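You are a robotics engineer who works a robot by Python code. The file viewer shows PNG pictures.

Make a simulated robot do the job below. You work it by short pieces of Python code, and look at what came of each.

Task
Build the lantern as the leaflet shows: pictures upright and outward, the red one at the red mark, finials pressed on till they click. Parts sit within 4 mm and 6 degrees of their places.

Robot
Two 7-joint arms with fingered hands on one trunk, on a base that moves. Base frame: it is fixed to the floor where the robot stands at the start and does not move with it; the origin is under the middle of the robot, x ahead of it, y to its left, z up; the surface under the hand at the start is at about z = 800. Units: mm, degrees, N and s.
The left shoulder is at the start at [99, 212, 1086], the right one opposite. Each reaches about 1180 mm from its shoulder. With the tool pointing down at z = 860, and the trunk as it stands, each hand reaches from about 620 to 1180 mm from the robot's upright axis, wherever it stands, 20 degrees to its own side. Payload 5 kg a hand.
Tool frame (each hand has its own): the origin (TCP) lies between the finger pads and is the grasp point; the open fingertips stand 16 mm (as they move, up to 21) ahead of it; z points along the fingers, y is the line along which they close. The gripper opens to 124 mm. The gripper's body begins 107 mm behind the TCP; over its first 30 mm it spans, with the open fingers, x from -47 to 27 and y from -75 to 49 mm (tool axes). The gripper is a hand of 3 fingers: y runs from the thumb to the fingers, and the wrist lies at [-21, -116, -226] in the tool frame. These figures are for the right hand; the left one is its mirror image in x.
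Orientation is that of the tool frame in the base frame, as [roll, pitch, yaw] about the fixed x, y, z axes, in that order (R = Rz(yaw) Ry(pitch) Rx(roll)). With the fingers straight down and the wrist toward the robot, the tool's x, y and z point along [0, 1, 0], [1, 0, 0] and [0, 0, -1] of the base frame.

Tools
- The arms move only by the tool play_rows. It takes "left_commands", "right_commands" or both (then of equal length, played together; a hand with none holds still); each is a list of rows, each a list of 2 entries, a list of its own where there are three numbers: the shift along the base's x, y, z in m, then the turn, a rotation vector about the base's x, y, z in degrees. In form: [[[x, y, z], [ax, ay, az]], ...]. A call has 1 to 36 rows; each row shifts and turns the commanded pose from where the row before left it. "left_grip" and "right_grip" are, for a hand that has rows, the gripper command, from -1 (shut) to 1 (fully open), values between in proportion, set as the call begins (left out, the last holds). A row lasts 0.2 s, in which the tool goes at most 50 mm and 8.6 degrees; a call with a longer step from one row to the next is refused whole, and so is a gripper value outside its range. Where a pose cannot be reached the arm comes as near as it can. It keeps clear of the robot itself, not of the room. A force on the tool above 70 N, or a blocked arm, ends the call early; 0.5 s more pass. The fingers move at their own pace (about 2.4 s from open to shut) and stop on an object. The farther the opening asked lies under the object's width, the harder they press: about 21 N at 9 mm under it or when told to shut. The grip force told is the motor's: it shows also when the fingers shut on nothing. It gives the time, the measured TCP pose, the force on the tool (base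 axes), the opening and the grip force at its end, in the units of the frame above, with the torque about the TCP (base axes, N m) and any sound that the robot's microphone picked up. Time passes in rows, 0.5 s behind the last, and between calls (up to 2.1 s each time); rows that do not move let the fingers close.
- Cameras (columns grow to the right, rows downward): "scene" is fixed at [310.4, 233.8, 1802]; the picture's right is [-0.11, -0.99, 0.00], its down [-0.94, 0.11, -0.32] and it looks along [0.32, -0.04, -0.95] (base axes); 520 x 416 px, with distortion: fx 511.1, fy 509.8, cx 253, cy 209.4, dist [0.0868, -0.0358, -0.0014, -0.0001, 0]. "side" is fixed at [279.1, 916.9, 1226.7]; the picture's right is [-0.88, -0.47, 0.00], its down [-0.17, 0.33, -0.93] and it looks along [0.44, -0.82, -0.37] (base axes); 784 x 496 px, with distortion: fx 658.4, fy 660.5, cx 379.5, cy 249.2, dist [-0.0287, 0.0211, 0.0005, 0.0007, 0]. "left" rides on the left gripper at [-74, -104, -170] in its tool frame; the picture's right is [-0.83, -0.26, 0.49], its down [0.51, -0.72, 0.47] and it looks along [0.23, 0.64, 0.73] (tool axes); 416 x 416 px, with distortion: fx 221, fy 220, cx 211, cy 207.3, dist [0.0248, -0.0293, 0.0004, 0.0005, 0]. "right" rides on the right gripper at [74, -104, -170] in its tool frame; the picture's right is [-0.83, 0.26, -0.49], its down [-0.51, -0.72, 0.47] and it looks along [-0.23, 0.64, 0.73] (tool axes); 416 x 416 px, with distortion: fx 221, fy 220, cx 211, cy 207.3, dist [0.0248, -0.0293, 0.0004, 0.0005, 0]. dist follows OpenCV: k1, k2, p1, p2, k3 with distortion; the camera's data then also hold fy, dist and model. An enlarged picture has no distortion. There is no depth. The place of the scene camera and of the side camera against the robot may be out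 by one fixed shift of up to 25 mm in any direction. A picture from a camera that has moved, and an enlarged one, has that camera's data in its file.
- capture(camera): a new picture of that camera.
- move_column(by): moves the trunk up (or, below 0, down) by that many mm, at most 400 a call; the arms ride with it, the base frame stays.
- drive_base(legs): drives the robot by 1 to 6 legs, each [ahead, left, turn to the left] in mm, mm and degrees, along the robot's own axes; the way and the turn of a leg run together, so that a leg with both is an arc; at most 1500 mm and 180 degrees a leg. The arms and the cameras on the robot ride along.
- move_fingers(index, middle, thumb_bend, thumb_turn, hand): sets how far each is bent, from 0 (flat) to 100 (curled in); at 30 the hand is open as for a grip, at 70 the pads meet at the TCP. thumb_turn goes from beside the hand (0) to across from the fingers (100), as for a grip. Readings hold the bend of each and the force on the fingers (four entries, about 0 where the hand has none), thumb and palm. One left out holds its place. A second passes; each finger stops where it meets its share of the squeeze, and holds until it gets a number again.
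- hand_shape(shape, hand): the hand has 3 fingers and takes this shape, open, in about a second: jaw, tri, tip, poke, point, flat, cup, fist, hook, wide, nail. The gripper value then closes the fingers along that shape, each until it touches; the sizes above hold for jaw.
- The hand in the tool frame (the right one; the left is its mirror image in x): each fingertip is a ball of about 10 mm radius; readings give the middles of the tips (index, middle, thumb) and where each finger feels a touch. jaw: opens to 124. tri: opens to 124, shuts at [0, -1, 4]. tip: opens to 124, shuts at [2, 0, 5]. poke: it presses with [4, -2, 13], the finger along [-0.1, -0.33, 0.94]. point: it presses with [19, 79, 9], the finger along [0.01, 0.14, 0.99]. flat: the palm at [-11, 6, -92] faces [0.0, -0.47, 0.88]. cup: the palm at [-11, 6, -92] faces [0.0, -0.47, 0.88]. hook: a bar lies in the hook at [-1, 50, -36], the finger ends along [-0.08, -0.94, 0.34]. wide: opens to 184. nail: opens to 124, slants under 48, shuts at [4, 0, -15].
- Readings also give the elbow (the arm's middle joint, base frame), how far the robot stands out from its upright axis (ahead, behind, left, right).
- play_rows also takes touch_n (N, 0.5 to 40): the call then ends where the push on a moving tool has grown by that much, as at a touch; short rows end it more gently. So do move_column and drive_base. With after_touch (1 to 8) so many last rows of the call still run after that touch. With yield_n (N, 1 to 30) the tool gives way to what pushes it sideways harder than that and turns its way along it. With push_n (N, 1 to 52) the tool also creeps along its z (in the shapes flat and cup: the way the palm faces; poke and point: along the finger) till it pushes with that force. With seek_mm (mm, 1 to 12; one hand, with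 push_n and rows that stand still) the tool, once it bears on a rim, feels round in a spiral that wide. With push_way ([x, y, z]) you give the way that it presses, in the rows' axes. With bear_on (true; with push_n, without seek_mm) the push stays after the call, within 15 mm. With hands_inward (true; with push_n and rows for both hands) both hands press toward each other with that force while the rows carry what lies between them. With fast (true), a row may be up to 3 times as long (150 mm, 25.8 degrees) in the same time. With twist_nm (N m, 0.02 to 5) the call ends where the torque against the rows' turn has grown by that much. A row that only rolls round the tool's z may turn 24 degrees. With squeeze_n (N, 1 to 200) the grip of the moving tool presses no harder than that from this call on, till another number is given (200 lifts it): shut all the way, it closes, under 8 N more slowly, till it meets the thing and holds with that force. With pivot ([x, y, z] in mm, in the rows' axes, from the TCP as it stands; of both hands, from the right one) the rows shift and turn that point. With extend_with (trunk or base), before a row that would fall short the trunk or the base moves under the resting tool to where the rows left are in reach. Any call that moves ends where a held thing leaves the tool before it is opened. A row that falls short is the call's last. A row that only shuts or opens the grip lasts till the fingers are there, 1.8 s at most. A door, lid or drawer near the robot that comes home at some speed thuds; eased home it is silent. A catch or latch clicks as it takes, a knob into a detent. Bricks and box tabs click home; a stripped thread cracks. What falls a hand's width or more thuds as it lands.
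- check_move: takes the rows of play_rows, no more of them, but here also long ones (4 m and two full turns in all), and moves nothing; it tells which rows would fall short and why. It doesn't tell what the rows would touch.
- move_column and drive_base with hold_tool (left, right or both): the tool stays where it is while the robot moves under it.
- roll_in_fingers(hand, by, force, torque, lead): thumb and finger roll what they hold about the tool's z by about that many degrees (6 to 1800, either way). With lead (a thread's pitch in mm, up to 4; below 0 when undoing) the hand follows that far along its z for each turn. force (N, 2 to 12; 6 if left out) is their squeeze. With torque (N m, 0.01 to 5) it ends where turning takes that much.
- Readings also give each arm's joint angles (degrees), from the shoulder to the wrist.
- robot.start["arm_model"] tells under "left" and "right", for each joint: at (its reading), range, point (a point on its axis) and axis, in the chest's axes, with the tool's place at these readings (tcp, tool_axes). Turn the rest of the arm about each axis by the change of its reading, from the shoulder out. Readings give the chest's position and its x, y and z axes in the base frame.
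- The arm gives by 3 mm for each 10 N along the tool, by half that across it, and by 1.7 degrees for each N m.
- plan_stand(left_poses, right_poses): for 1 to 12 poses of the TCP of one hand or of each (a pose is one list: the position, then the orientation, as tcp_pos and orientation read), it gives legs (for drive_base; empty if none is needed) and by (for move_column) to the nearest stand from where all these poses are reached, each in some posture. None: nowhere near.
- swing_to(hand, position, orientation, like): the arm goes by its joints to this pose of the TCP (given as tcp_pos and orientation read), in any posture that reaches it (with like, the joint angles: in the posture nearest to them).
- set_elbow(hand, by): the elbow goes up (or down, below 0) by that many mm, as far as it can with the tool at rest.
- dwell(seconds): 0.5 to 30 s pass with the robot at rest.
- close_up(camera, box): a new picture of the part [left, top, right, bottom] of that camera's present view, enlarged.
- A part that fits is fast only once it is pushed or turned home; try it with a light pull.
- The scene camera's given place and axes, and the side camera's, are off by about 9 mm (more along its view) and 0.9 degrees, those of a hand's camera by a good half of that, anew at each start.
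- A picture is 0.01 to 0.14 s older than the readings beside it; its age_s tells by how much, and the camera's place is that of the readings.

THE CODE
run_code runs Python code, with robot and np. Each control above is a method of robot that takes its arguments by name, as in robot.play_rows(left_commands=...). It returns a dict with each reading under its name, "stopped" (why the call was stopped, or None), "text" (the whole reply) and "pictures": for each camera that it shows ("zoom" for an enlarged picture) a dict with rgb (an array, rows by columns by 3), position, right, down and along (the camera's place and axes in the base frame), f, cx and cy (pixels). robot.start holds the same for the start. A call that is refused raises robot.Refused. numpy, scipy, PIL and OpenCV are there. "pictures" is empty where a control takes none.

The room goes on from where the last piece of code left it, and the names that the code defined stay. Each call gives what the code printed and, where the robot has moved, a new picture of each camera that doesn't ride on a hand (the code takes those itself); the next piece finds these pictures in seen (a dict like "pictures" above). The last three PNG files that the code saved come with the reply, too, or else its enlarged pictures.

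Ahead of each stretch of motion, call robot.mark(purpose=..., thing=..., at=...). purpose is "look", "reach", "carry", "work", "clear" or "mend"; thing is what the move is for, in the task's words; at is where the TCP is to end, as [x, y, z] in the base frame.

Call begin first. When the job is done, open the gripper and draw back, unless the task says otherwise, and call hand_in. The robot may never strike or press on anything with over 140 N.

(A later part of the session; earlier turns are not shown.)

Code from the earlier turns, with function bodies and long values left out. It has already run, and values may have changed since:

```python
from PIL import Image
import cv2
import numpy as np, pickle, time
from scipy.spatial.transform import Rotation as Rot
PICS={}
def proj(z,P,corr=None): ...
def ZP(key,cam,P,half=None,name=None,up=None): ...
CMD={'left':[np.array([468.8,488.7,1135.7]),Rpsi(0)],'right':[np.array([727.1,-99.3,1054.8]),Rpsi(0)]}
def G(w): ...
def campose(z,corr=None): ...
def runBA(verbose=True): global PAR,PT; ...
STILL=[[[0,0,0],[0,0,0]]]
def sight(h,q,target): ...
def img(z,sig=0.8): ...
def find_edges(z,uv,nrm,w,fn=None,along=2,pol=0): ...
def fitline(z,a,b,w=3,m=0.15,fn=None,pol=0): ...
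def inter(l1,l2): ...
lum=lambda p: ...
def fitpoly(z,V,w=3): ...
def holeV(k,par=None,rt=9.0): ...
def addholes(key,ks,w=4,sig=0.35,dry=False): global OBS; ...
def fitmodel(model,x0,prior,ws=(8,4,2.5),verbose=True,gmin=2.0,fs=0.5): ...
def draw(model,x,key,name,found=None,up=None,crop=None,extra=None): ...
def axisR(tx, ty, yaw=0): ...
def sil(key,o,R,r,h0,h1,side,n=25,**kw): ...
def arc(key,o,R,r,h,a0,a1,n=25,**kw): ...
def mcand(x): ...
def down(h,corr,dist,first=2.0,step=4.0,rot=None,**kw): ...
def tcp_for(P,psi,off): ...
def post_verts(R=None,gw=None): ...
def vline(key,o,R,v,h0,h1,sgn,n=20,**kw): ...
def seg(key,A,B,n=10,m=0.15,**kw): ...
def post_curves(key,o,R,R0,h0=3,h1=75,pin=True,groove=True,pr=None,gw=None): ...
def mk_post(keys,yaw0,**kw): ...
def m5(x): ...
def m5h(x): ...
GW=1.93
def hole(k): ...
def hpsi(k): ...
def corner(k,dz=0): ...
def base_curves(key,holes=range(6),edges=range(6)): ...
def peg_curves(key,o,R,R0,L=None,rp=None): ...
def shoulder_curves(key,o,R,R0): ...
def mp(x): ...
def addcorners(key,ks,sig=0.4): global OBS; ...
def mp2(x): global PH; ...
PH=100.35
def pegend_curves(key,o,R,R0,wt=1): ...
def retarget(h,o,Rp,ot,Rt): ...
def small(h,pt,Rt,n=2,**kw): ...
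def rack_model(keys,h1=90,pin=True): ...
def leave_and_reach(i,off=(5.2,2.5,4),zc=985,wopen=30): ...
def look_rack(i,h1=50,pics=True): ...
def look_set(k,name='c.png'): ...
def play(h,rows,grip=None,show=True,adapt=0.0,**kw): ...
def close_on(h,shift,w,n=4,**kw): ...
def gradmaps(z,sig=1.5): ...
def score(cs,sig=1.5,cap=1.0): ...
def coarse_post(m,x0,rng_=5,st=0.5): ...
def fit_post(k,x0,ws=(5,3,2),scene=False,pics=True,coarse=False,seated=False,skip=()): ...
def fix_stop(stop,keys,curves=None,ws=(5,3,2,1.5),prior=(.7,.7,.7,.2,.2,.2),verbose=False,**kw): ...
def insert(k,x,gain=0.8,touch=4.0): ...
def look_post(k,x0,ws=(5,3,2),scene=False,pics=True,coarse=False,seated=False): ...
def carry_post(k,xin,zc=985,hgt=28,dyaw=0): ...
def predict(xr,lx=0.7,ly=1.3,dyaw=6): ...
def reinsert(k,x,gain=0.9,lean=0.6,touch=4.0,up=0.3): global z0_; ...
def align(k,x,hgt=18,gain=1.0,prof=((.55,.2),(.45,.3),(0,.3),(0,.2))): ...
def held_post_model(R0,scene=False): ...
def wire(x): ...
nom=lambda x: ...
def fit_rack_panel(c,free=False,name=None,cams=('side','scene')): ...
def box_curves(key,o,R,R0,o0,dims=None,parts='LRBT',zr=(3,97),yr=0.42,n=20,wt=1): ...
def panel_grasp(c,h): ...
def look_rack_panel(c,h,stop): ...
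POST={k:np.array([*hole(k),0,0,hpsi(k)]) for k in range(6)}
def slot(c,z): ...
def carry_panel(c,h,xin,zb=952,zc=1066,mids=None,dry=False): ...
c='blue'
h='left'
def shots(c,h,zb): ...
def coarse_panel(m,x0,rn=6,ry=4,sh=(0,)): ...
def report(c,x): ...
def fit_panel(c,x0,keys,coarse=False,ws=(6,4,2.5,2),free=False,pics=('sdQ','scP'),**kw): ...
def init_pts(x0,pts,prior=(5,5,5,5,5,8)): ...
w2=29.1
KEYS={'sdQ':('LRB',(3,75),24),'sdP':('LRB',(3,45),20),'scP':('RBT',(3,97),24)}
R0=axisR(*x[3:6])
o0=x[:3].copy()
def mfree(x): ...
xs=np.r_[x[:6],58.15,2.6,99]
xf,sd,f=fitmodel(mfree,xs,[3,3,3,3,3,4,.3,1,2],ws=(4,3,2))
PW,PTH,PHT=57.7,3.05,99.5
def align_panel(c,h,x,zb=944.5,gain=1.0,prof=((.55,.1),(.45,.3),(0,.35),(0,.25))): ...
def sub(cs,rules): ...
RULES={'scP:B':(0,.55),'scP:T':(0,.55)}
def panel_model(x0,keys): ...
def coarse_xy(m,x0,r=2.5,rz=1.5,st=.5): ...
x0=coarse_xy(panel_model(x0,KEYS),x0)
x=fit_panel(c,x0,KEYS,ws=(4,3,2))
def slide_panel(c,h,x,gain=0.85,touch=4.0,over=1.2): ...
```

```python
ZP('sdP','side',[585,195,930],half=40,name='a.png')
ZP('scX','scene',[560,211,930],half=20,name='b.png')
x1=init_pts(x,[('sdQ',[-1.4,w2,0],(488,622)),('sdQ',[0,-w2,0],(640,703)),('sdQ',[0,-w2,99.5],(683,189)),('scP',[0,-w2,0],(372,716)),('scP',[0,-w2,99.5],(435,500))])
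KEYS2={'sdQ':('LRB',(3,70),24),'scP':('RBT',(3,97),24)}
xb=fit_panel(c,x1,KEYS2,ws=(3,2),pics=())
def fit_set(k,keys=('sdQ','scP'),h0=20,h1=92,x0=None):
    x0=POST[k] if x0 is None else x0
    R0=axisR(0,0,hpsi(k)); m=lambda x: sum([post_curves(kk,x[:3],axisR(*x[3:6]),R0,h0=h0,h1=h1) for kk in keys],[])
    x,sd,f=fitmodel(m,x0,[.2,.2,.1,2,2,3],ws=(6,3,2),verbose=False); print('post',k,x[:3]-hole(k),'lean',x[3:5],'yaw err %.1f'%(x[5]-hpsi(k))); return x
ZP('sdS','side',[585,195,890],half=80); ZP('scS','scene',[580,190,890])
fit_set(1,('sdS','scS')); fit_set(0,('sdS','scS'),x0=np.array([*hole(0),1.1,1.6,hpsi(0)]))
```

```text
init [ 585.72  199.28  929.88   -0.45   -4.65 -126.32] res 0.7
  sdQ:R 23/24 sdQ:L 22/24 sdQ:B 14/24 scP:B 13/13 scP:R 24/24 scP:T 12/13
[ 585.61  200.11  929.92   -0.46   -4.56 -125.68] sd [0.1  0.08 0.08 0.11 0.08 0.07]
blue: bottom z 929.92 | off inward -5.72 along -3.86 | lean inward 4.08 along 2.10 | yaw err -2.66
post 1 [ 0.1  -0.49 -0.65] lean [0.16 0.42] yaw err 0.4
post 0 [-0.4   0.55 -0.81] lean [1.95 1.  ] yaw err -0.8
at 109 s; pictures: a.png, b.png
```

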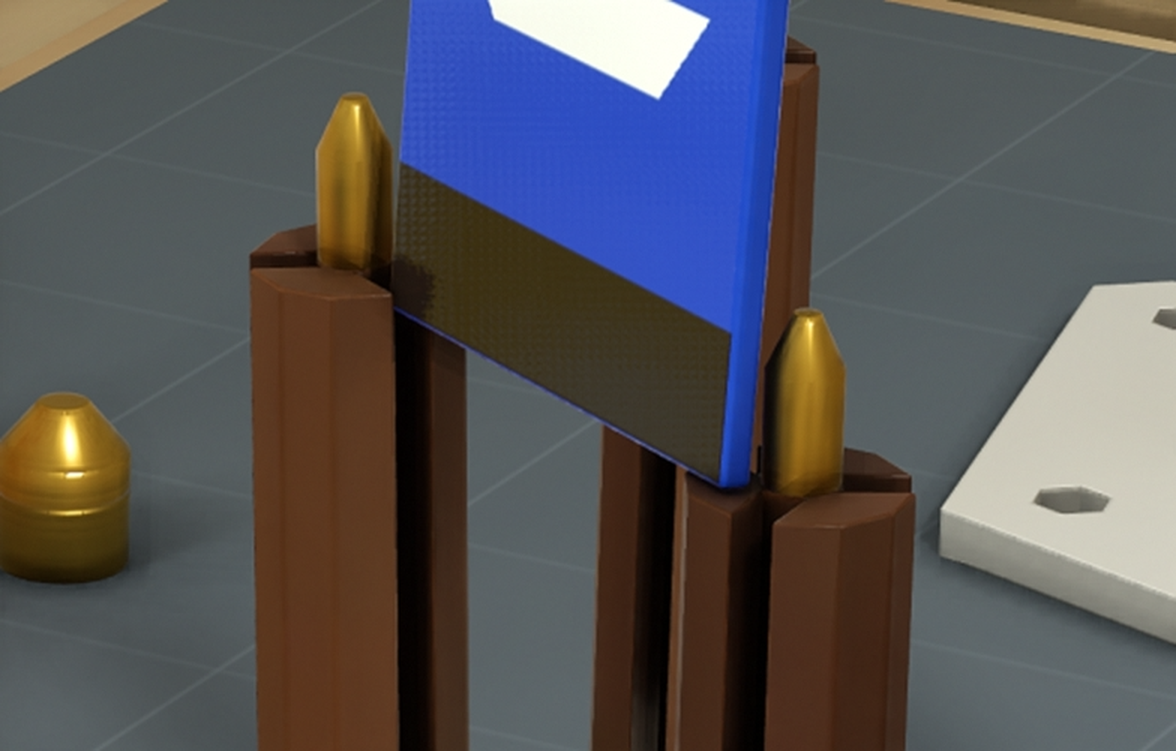

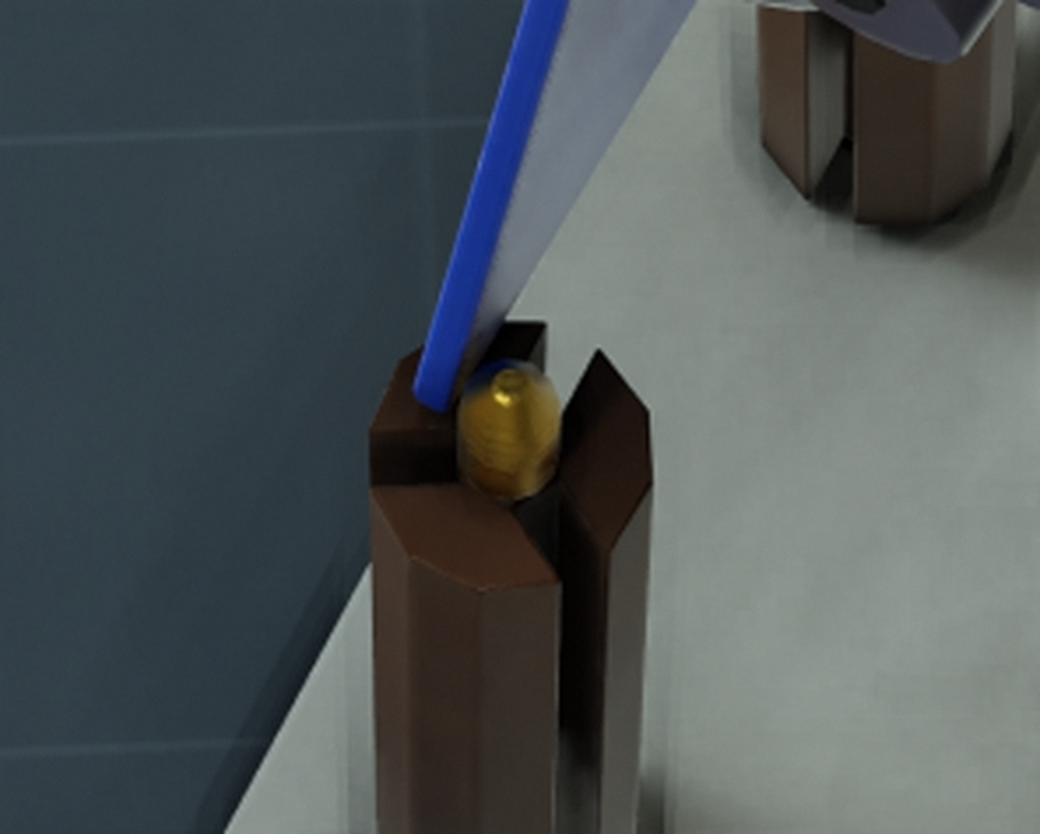

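```python
robot.mark(purpose='mend',thing='blue picture panel',at=(CMD[h][0]+[0,0,4]).tolist())
r=play(h,[[[0,0,0.002],[0,0,0]]]*2+STILL); print(r['left_finger forces'],r['left_fingertips'])
shots(c,h,933); ZP('sdS','side',[585,195,890],half=80); ZP('scS','scene',[580,190,890])
for k_,n_ in (('sdQ','a.png'),('scP','b.png')): draw(nom,None,k_,n_)
fit_set(1,('sdS','scS')); fit_set(0,('sdS','scS'))
```

```text
t=110.0 stopped=None
 left pos [581.4, 194.4, 1025.3] ori [177.2, 0.2, -34.4] F [-0.3, -1.1, -0.6] T [0.0, -0.01, -0.03] w 0.3 gf 21.0 q [89.6, 38.6, -55.7, 79.0, 109.0, -102.7, -82.4]
  meas-cmd [ 0.59  0.94 -1.39] [ 0.31 -0.07  0.12]
[12.7, 6.9, 0.1, 0.1, 19.6, 0.0] [[-8.9, 6.9, 4.5], [16.1, 7.4, 5.3], [-0.5, -10.3, 2.8]]
post 1 [ 0.07 -0.59 -0.55] lean [-0.09  0.07] yaw err 0.4
post 0 [-0.61  0.04  0.14] lean [ 0.15 -0.15] yaw err -0.8
at 110 s; pictures: scene, side, a.png, b.png
```

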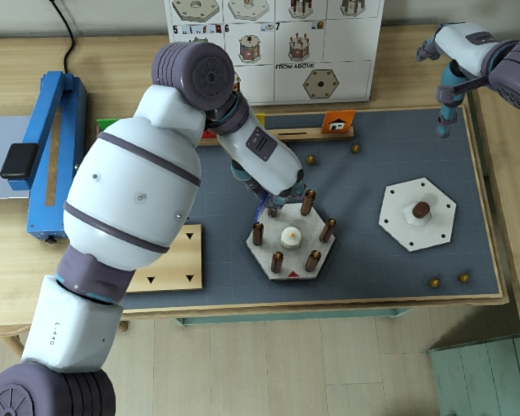

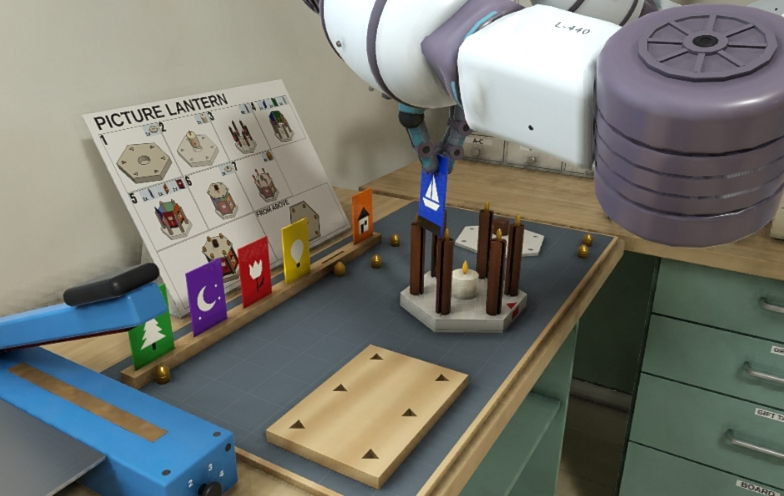

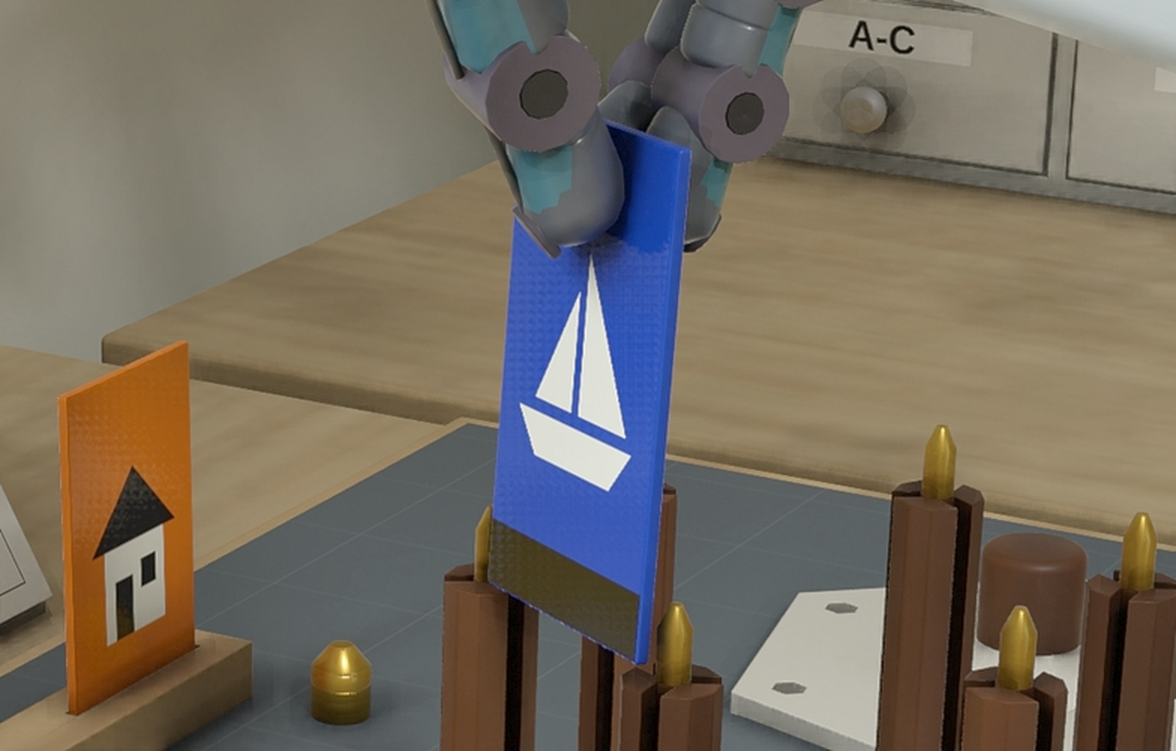

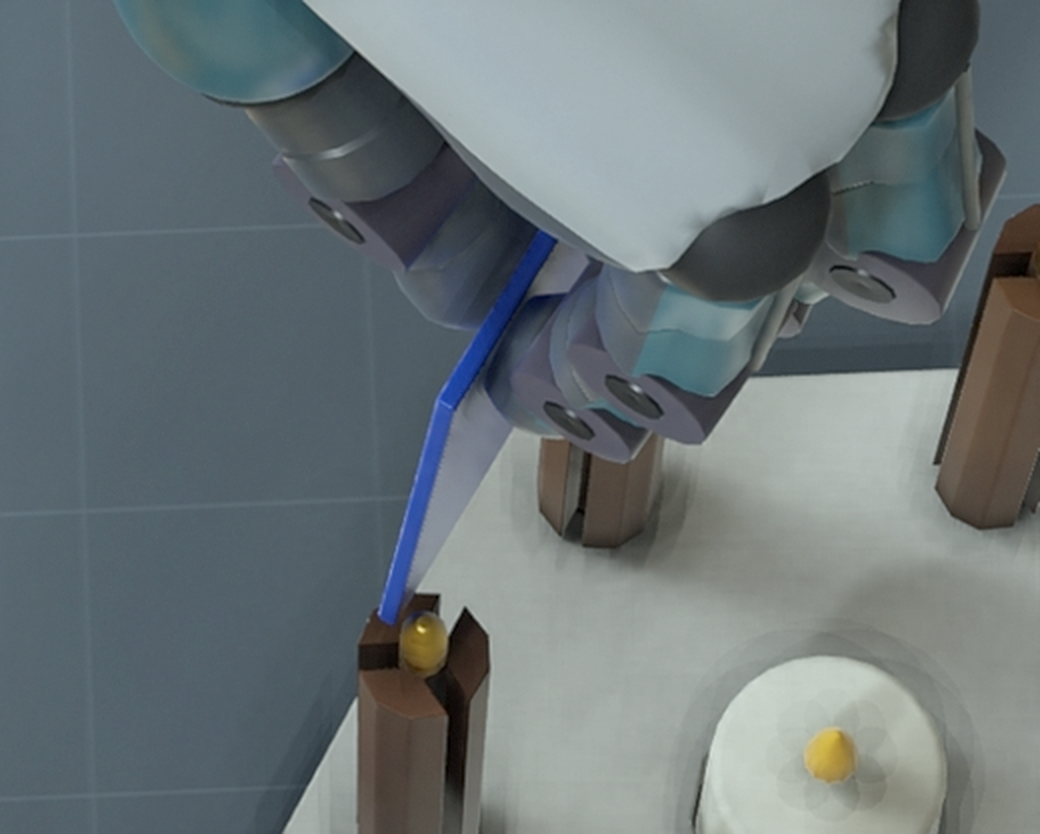

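```python
import inspect
names=['Rpsi','plan','go','play','close_on','down','small','retarget','tcp_for','slot','shots','init_pts','fit_panel','report','align_panel','slide_panel','fit_set','carry_panel','look_rack_panel','panel_grasp','draw','Z','ZP','proj','T2','fitmodel','coarse_xy','axisR','meas']
c='blue';h='left'
shots(c,h,934)
x0=init_pts([585.6,200.1,933.7,-0.46,-4.56,-125.7],[('sdQ',[0,-w2,0],(488,581)),('sdQ',[0,w2,0],(641,662)),('sdQ',[0,w2,PHT],(686,150)),('scP',[0,w2,0],(386,618)),('scP',[0,w2,PHT],(447,404))]) if False else np.array([585.6,200.1,933.7,-0.46,-4.56,-125.7])
R=axisR(*x0[3:6]); print([ (s,x0[:3]+R@[0,s*w2,0]) for s in (1,-1)])
xb=fit_panel(c,x0,KEYS2,pics=('sdQ','scP','sdP'))
```

```text
[(1, array([609.24, 183.17, 932.54])), (-1, array([561.96, 217.03, 934.86]))]
  sdQ:R 24/24 sdQ:L 23/24 sdQ:B 15/24 scP:B 13/13 scP:R 24/24 scP:T 12/13
[ 585.73  199.34  933.66   -0.75   -4.09 -125.61] sd [0.08 0.07 0.06 0.09 0.07 0.07]
blue: bottom z 933.66 | off inward -5.14 along -3.34 | lean inward 3.84 along 1.60 | yaw err -2.59
at 110 s; pictures: a.png, b.png, c.png
```

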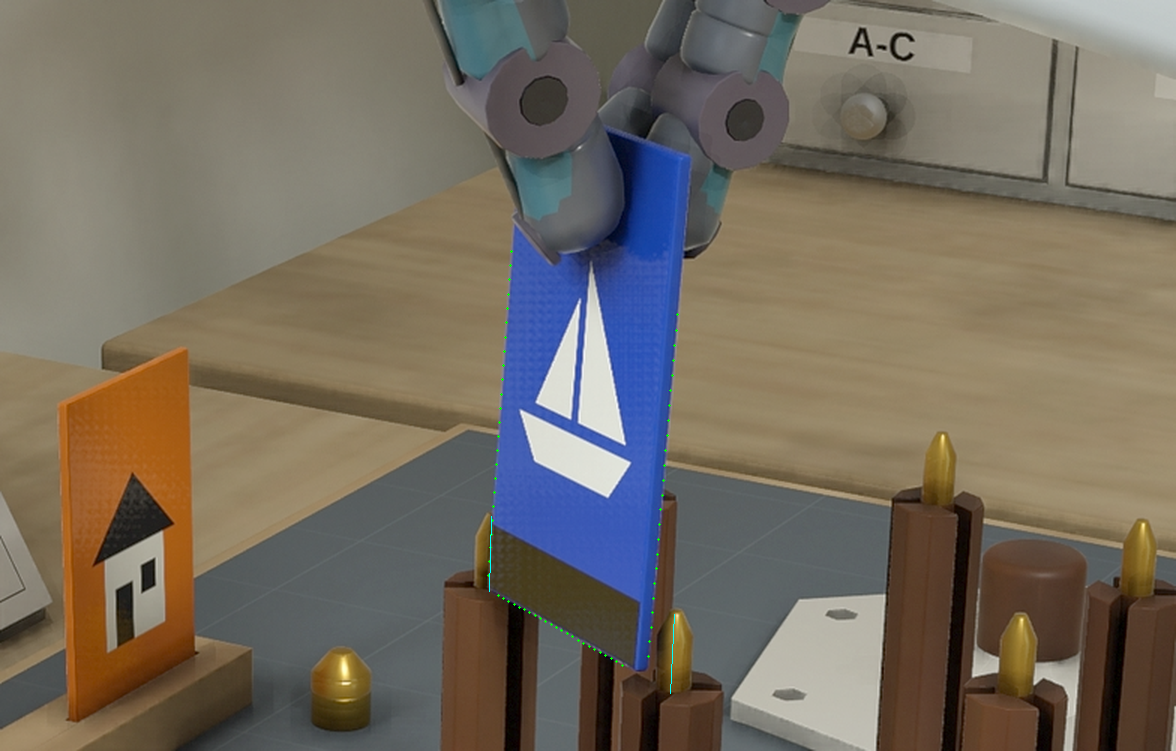

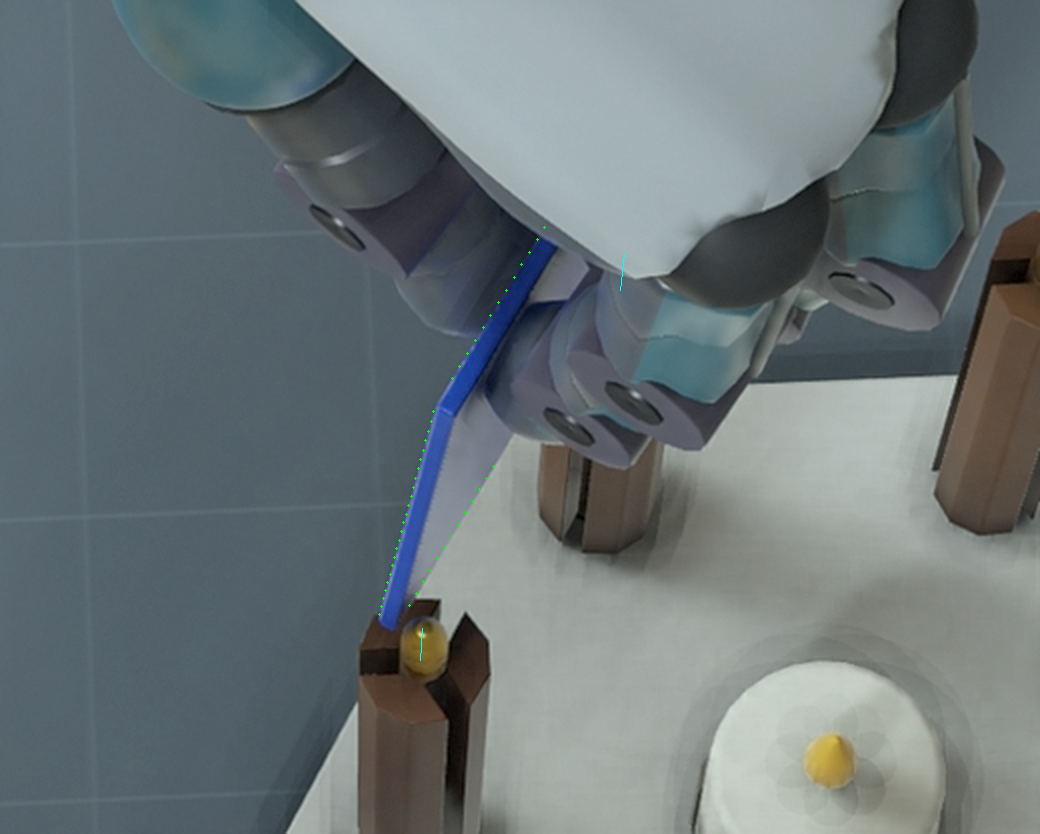

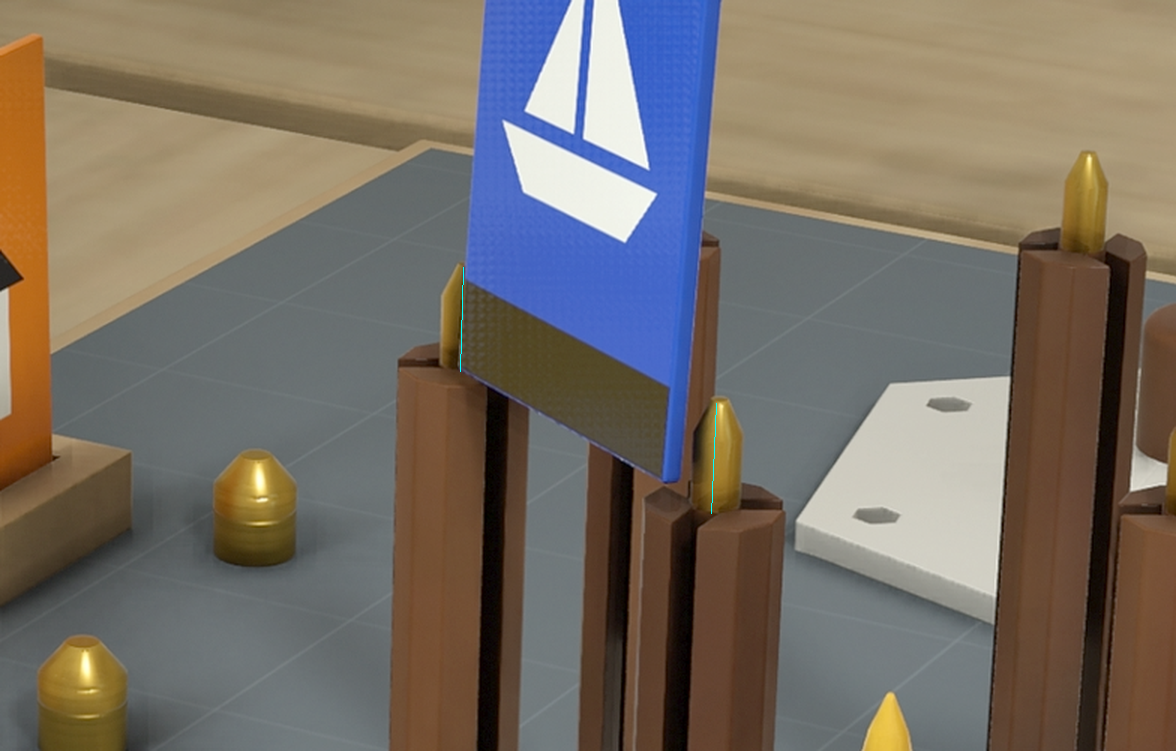

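```python
def rows_to(h,poses):
    p,R=CMD[h]; rows=[]
    for (pt,Rt),n in poses:
        w=Rot.from_matrix(Rt@R.T).as_rotvec(degrees=True); rows+=[[((pt-p)/n/1000).tolist(),(w/n).tolist()]]*n; p,R=pt,Rt
    return rows
o,yaw=slot(c,932.2); Rs=axisR(0,0,yaw)
l=np.array([xb[3],xb[4],0])@Rs; li=Rs@[l[0]*0.8,0,0]
o1=o+Rs@[-4.3,0,0]; o1[2]=933.5
P1=retarget(h,xb[:3],axisR(*xb[3:6]),o1,axisR(li[0],li[1],yaw-0.5))
P2=retarget(h,xb[:3],axisR(*xb[3:6]),o,Rs)
rows=rows_to(h,[(P1,2),(P2,3)]); print(np.array(rows).round(4).reshape(-1,6))
ck=robot.check_move(left_commands=rows+[[[0,0,-0.104],[0,0,0]]]); print(ck['text'][:300])
assert ck['text'].startswith('every row')
robot.mark(purpose='mend',thing='blue picture panel',at=P2[0].tolist())
r=play(h,rows); print(r['left_finger forces'])
shots(c,h,932)
xb=fit_panel(c,np.array([*o,0,0,yaw]),KEYS2,ws=(10,6,4,2.5),pics=('sdQ','scP','sdP'))
```

```text
[[ 0.   -0.   -0.   -0.78 -0.52  1.02]
 [ 0.   -0.   -0.   -0.78 -0.52  1.02]
 [ 0.    0.   -0.   -0.86  0.55  0.17]
 [ 0.    0.   -0.   -0.86  0.55  0.17]
 [ 0.    0.   -0.   -0.86  0.55  0.17]]
every row is in reach
left fingertips at the last pose, as now bent (base frame): [[571.0, 193.0, 915.0], [591.0, 179.0, 916.0], [587.0, 202.0, 915.0]]
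t=111.3 stopped=None
 left pos [582.0, 194.0, 1022.9] ori [173.3, -1.7, -31.8] F [-0.1, 0.3, 0.0] T [0.02, 0.0, 0.0] w 0.3 gf 20.7 q [87.7, 39.5, -53.6, 78.7, 111.2, -100.3, -82.4]
  meas-cmd [-0.    0.19 -2.57] [ 0.12 -0.18  0.09]
[12.6, 7.1, 0.0, 0.0, 19.6, 0.0]
  sdQ:R 22/24 sdQ:L 24/24 sdQ:B 18/24 scP:B 12/13 scP:R 23/24 scP:T 11/13
[ 587.46  192.18  931.86   -1.15    0.82 -122.91] sd [0.08 0.07 0.08 0.09 0.07 0.07]
blue: bottom z 931.86 | off inward -0.08 along 2.01 | lean inward -0.06 along -1.41 | yaw err 0.12
at 111 s; pictures: scene, side, a.png, b.png, c.png
```

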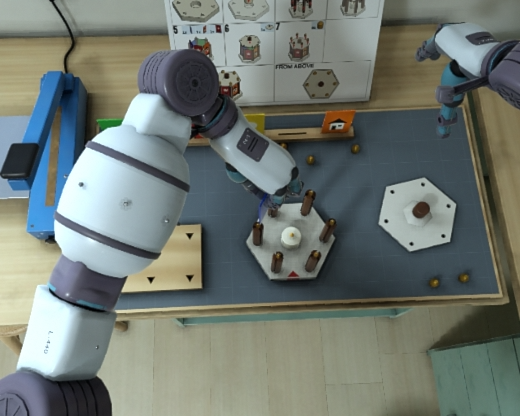

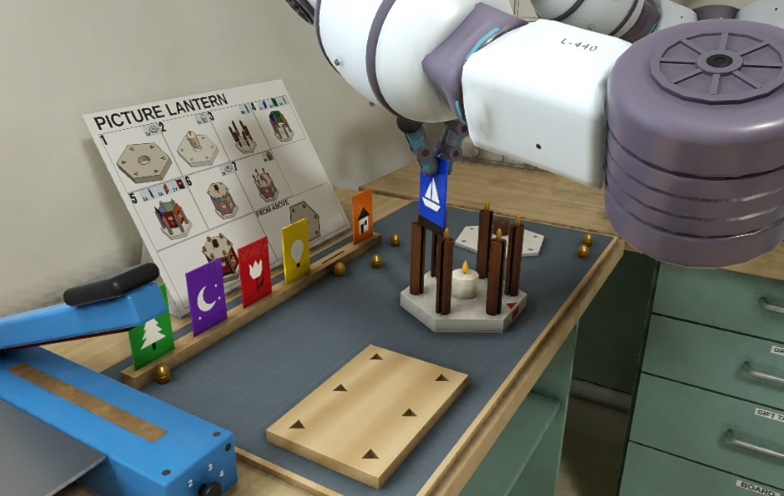

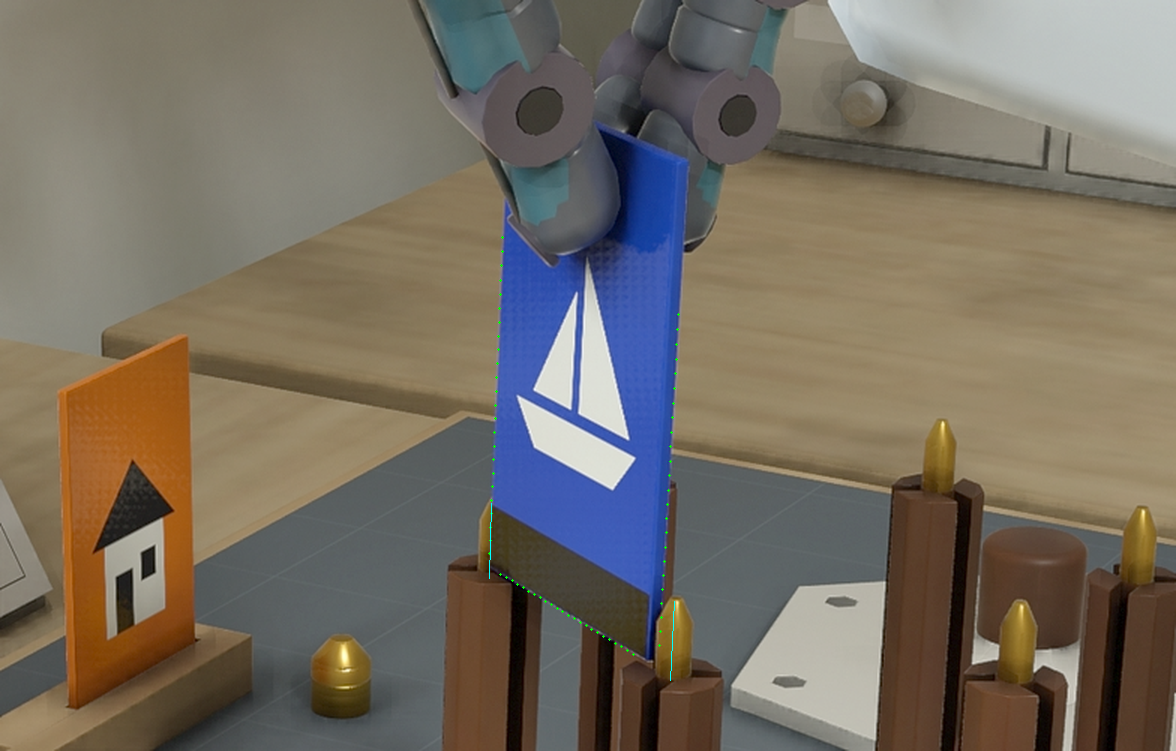

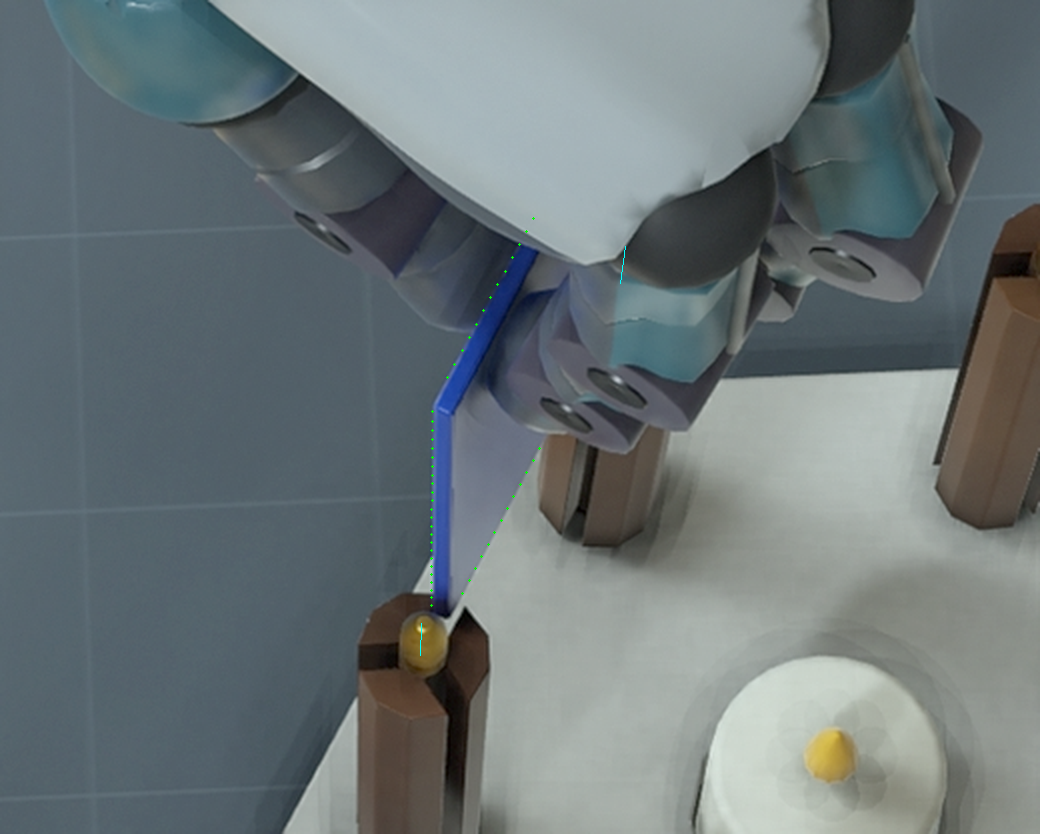

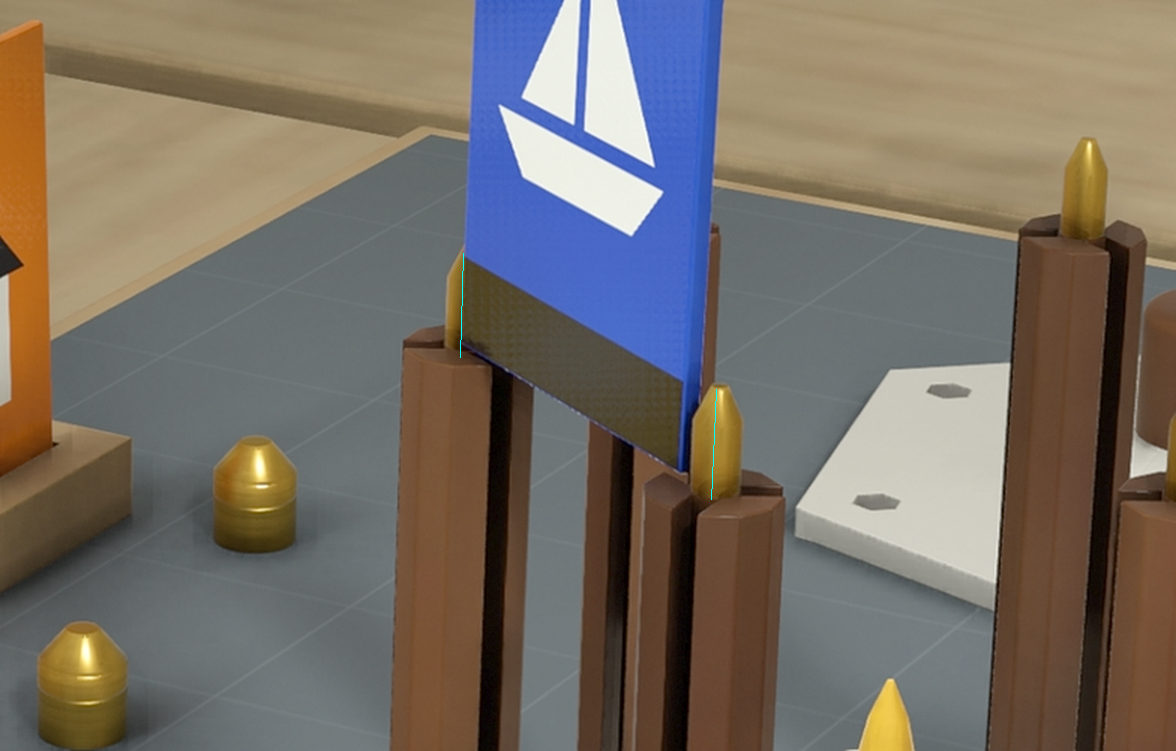

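```python
ZP('sdS','side',[585,193,885],half=80); ZP('scS','scene',[575,195,890],half=43)
x1=fit_set(1,keys=('sdS','scS')); x0_=fit_set(0,keys=('sdS',))
for k,x in((1,x1),(0,x0_)): print(k,'top off',x[:3]+axisR(*x[3:6])@[0,0,100.35]-hole(k)-[0,0,100.35])
def top_wire(x):
    ang,V=post_verts(); R=axisR(*x[3:6]); T=x[:3]+R@[0,0,PH]; out=[]
    for j in range(3):
        W=[V[4*j+i] for i in range(4)]; a0=np.radians(120*j); a1=np.radians(120*(j+1))
        i0=3.4*np.array([np.cos(a0),np.sin(a0),0])+GW*np.array([-np.sin(a0),np.cos(a0),0]); i1=3.4*np.array([np.cos(a1),np.sin(a1),0])-GW*np.array([-np.sin(a1),np.cos(a1),0])
        out.append([T+R@v for v in [i0]+W+[i1]])
    return out
def panel_wire(x,hh=20):
    R=axisR(*x[3:6]); c4=[[PTH/2,PW/2],[PTH/2,-PW/2],[-PTH/2,-PW/2],[-PTH/2,PW/2],[PTH/2,PW/2]]
    return [[x[:3]+R@[a,b,0] for a,b in c4]]+[[x[:3]+R@[a,b,0],x[:3]+R@[a,b,hh]] for a,b in c4[:4]]
def view(key,P,half,name,extra=None,size=700):
    z=PICS[key]; u,v=proj(z,np.array(P,float)); s=z['f']/np.linalg.norm(campose(z)[0]-P); hp=half*s; up=size/(2*hp)
    A=np.clip(255*(np.asarray(z['rgb'])/255.)**0.7,0,255).astype(np.uint8)
    M=np.array([[up,0,size/2-u*up],[0,up,size/2-v*up]]); B=cv2.warpAffine(A,M,(size,size),flags=cv2.INTER_CUBIC); C=B.copy()
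    for w in (extra or []):
        q=proj(z,np.array(w))*up+M[:,2]; cv2.polylines(C,[np.round(q*16).astype(np.int32)],False,(0,255,0),1,cv2.LINE_AA,4)
    Image.fromarray(np.hstack([B,C])).save(name)
ex=top_wire(x1)+top_wire(x0_)+panel_wire(xb)
view('scP',hole(1)+[4,-3,100],15,'a.png',ex); view('sdP',hole(1)+[4,-3,103],15,'b.png',ex); view('sdP',hole(0)+[-4,3,103],15,'c.png',ex)
```

```text
post 1 [ 0.06 -0.59 -0.36] lean [-0.09  0.09] yaw err 0.4
post 0 [-0.44 -0.01  0.01] lean [-1.45  2.18] yaw err -1.3
1 top off [-0.09 -0.43 -0.36]
0 top off [-2.97  3.81 -0.1 ]
at 111 s; pictures: a.png, b.png, c.png
```

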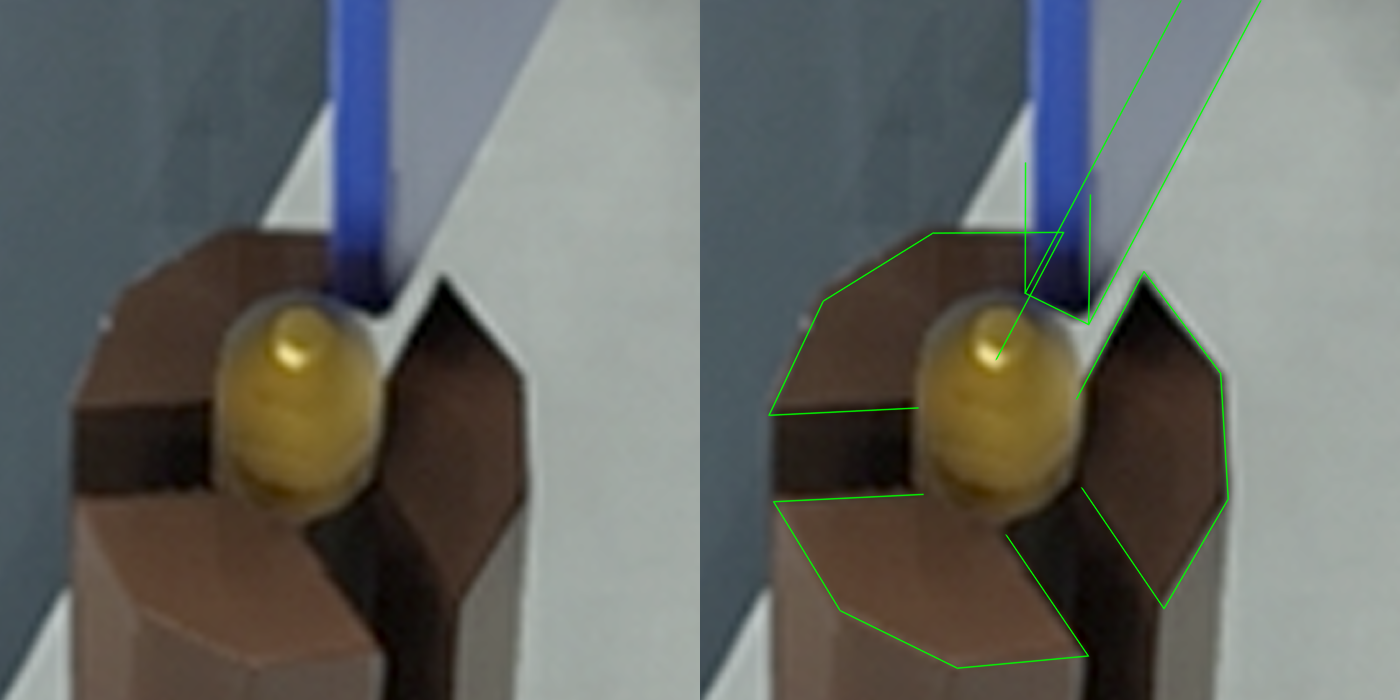

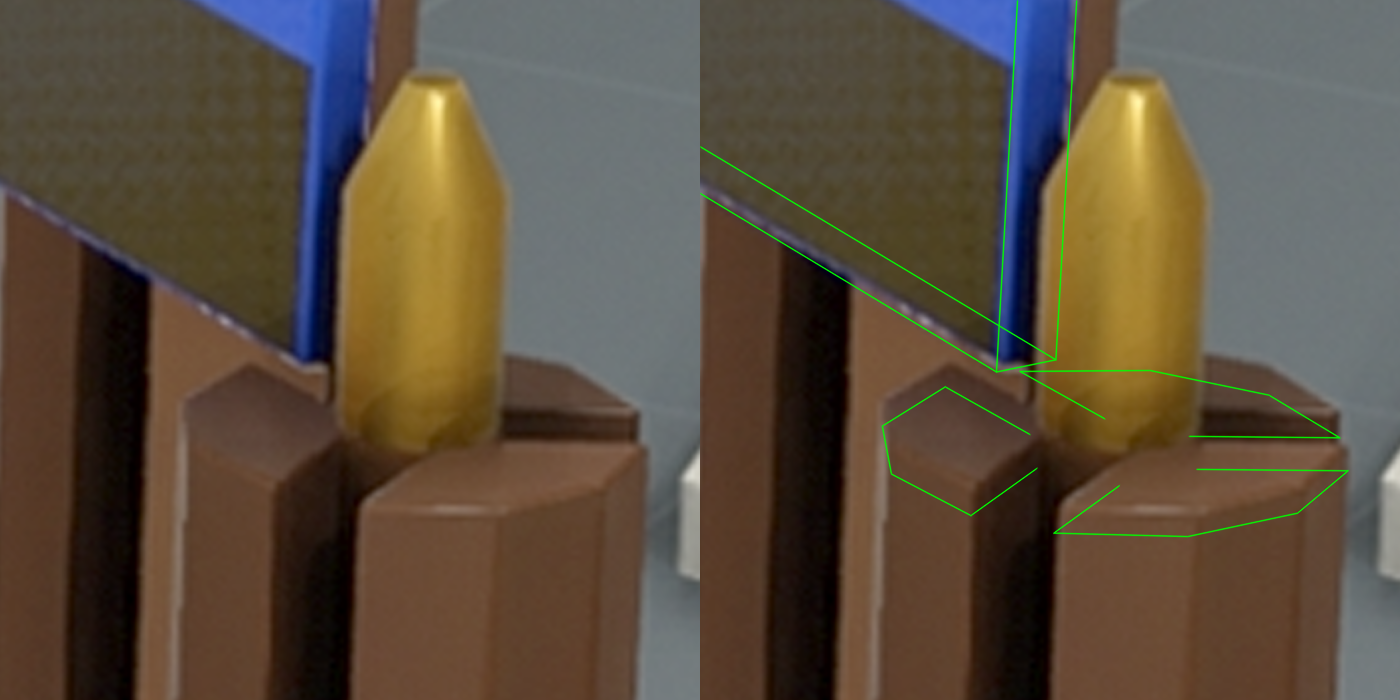

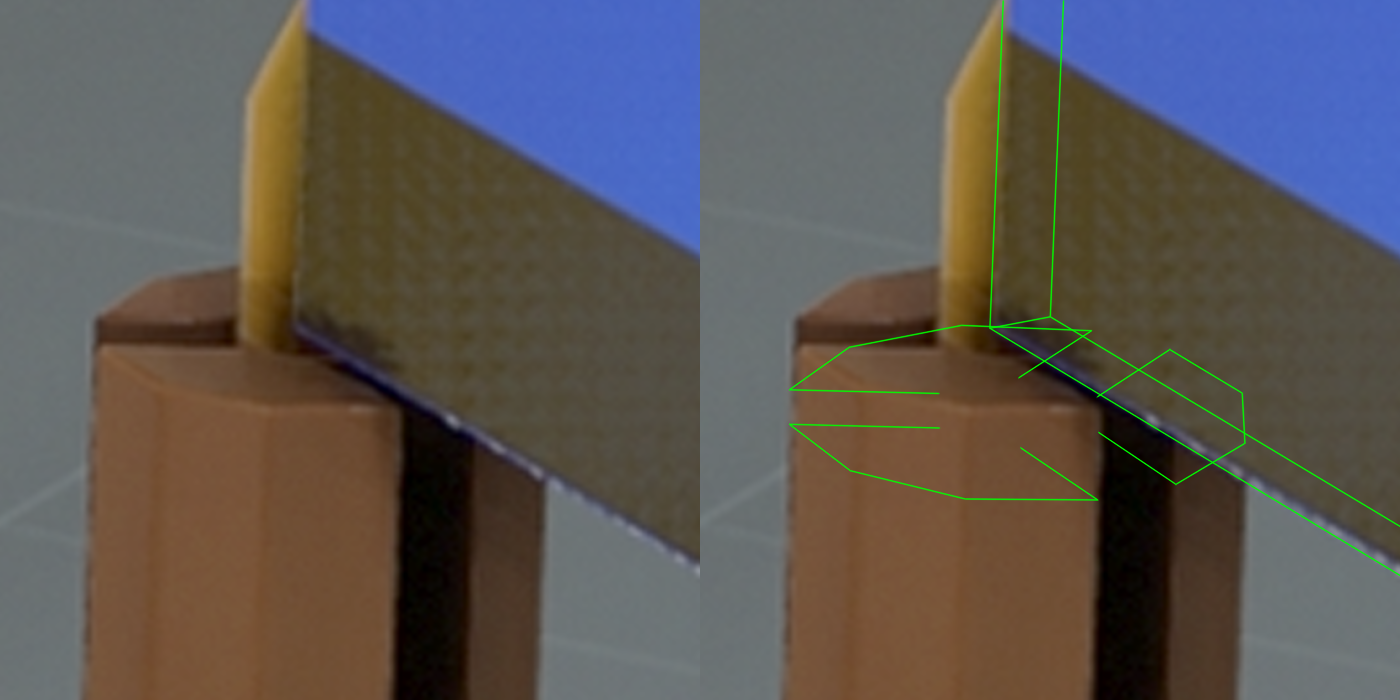

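```python
def nudge(c,h,x,di=0,da=0,dz=0,li=0,la=0,dyaw=0,n=2,**kw):
    """shift the foot inward/along/up and turn about the foot centre"""
    o,yaw=slot(c,x[2]); Rs=axisR(0,0,yaw); l=Rs@[li,la,0]; dR=axisR(l[0],l[1],dyaw)
    pt,Rt=retarget(h,x[:3],np.eye(3),x[:3]+Rs@[di,da,dz],dR)
    r=small(h,pt,Rt,n,**kw); print(r[h+'_finger forces'])
    Rp=dR@axisR(*x[3:6]); a=Rp[:,2]
    return np.array([*(x[:3]+Rs@[di,da,dz]),np.degrees(a[0]),np.degrees(a[1]),x[5]+dyaw])
robot.mark(purpose='carry',thing='blue picture panel',at=(CMD[h][0]-[0,0,102.5]).tolist())
xp=nudge(c,h,xb,di=0.2,da=-1.7,la=0.9)
shots(c,h,932)
xb=fit_panel(c,xp,KEYS2,ws=(8,4,2.5),pics=())
POST[0][2]=POST[1][2]=829.8
ex=top_wire(POST[1]+[0,-.43,0,0,0,0])+top_wire(POST[0]+[-.4,0,0,0,0,0])+panel_wire(xb)
POST[0][2]=POST[1][2]=PAR[3]
view('scP',hole(1)+[4,-3,100],15,'a.png',ex); view('sdP',hole(1)+[4,-3,103],15,'b.png',ex); view('sdP',hole(0)+[-4,3,103],15,'c.png',ex)
```

```text
t=112.2 stopped=None
 left pos [581.9, 194.9, 1023.3] ori [173.3, -0.5, -31.7] F [0.0, -0.8, -0.1] T [-0.03, -0.01, -0.02] w 0.3 gf 20.9 q [88.0, 39.1, -53.9, 78.2, 111.2, -101.0, -81.8]
  meas-cmd [ 0.2   1.13 -2.24] [0.26 0.09 0.19]
[12.6, 7.2, 0.0, 0.1, 19.7, 0.0]
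  sdQ:R 22/24 sdQ:L 24/24 sdQ:B 13/24 scP:B 13/13 scP:R 22/24 scP:T 12/13
[ 586.    192.1   932.87   -0.14    0.38 -122.97] sd [0.08 0.08 0.1  0.1  0.07 0.06]
blue: bottom z 932.87 | off inward 0.78 along 0.83 | lean inward -0.24 along -0.32 | yaw err 0.05
at 112 s; pictures: scene, side, a.png, b.png, c.png
```

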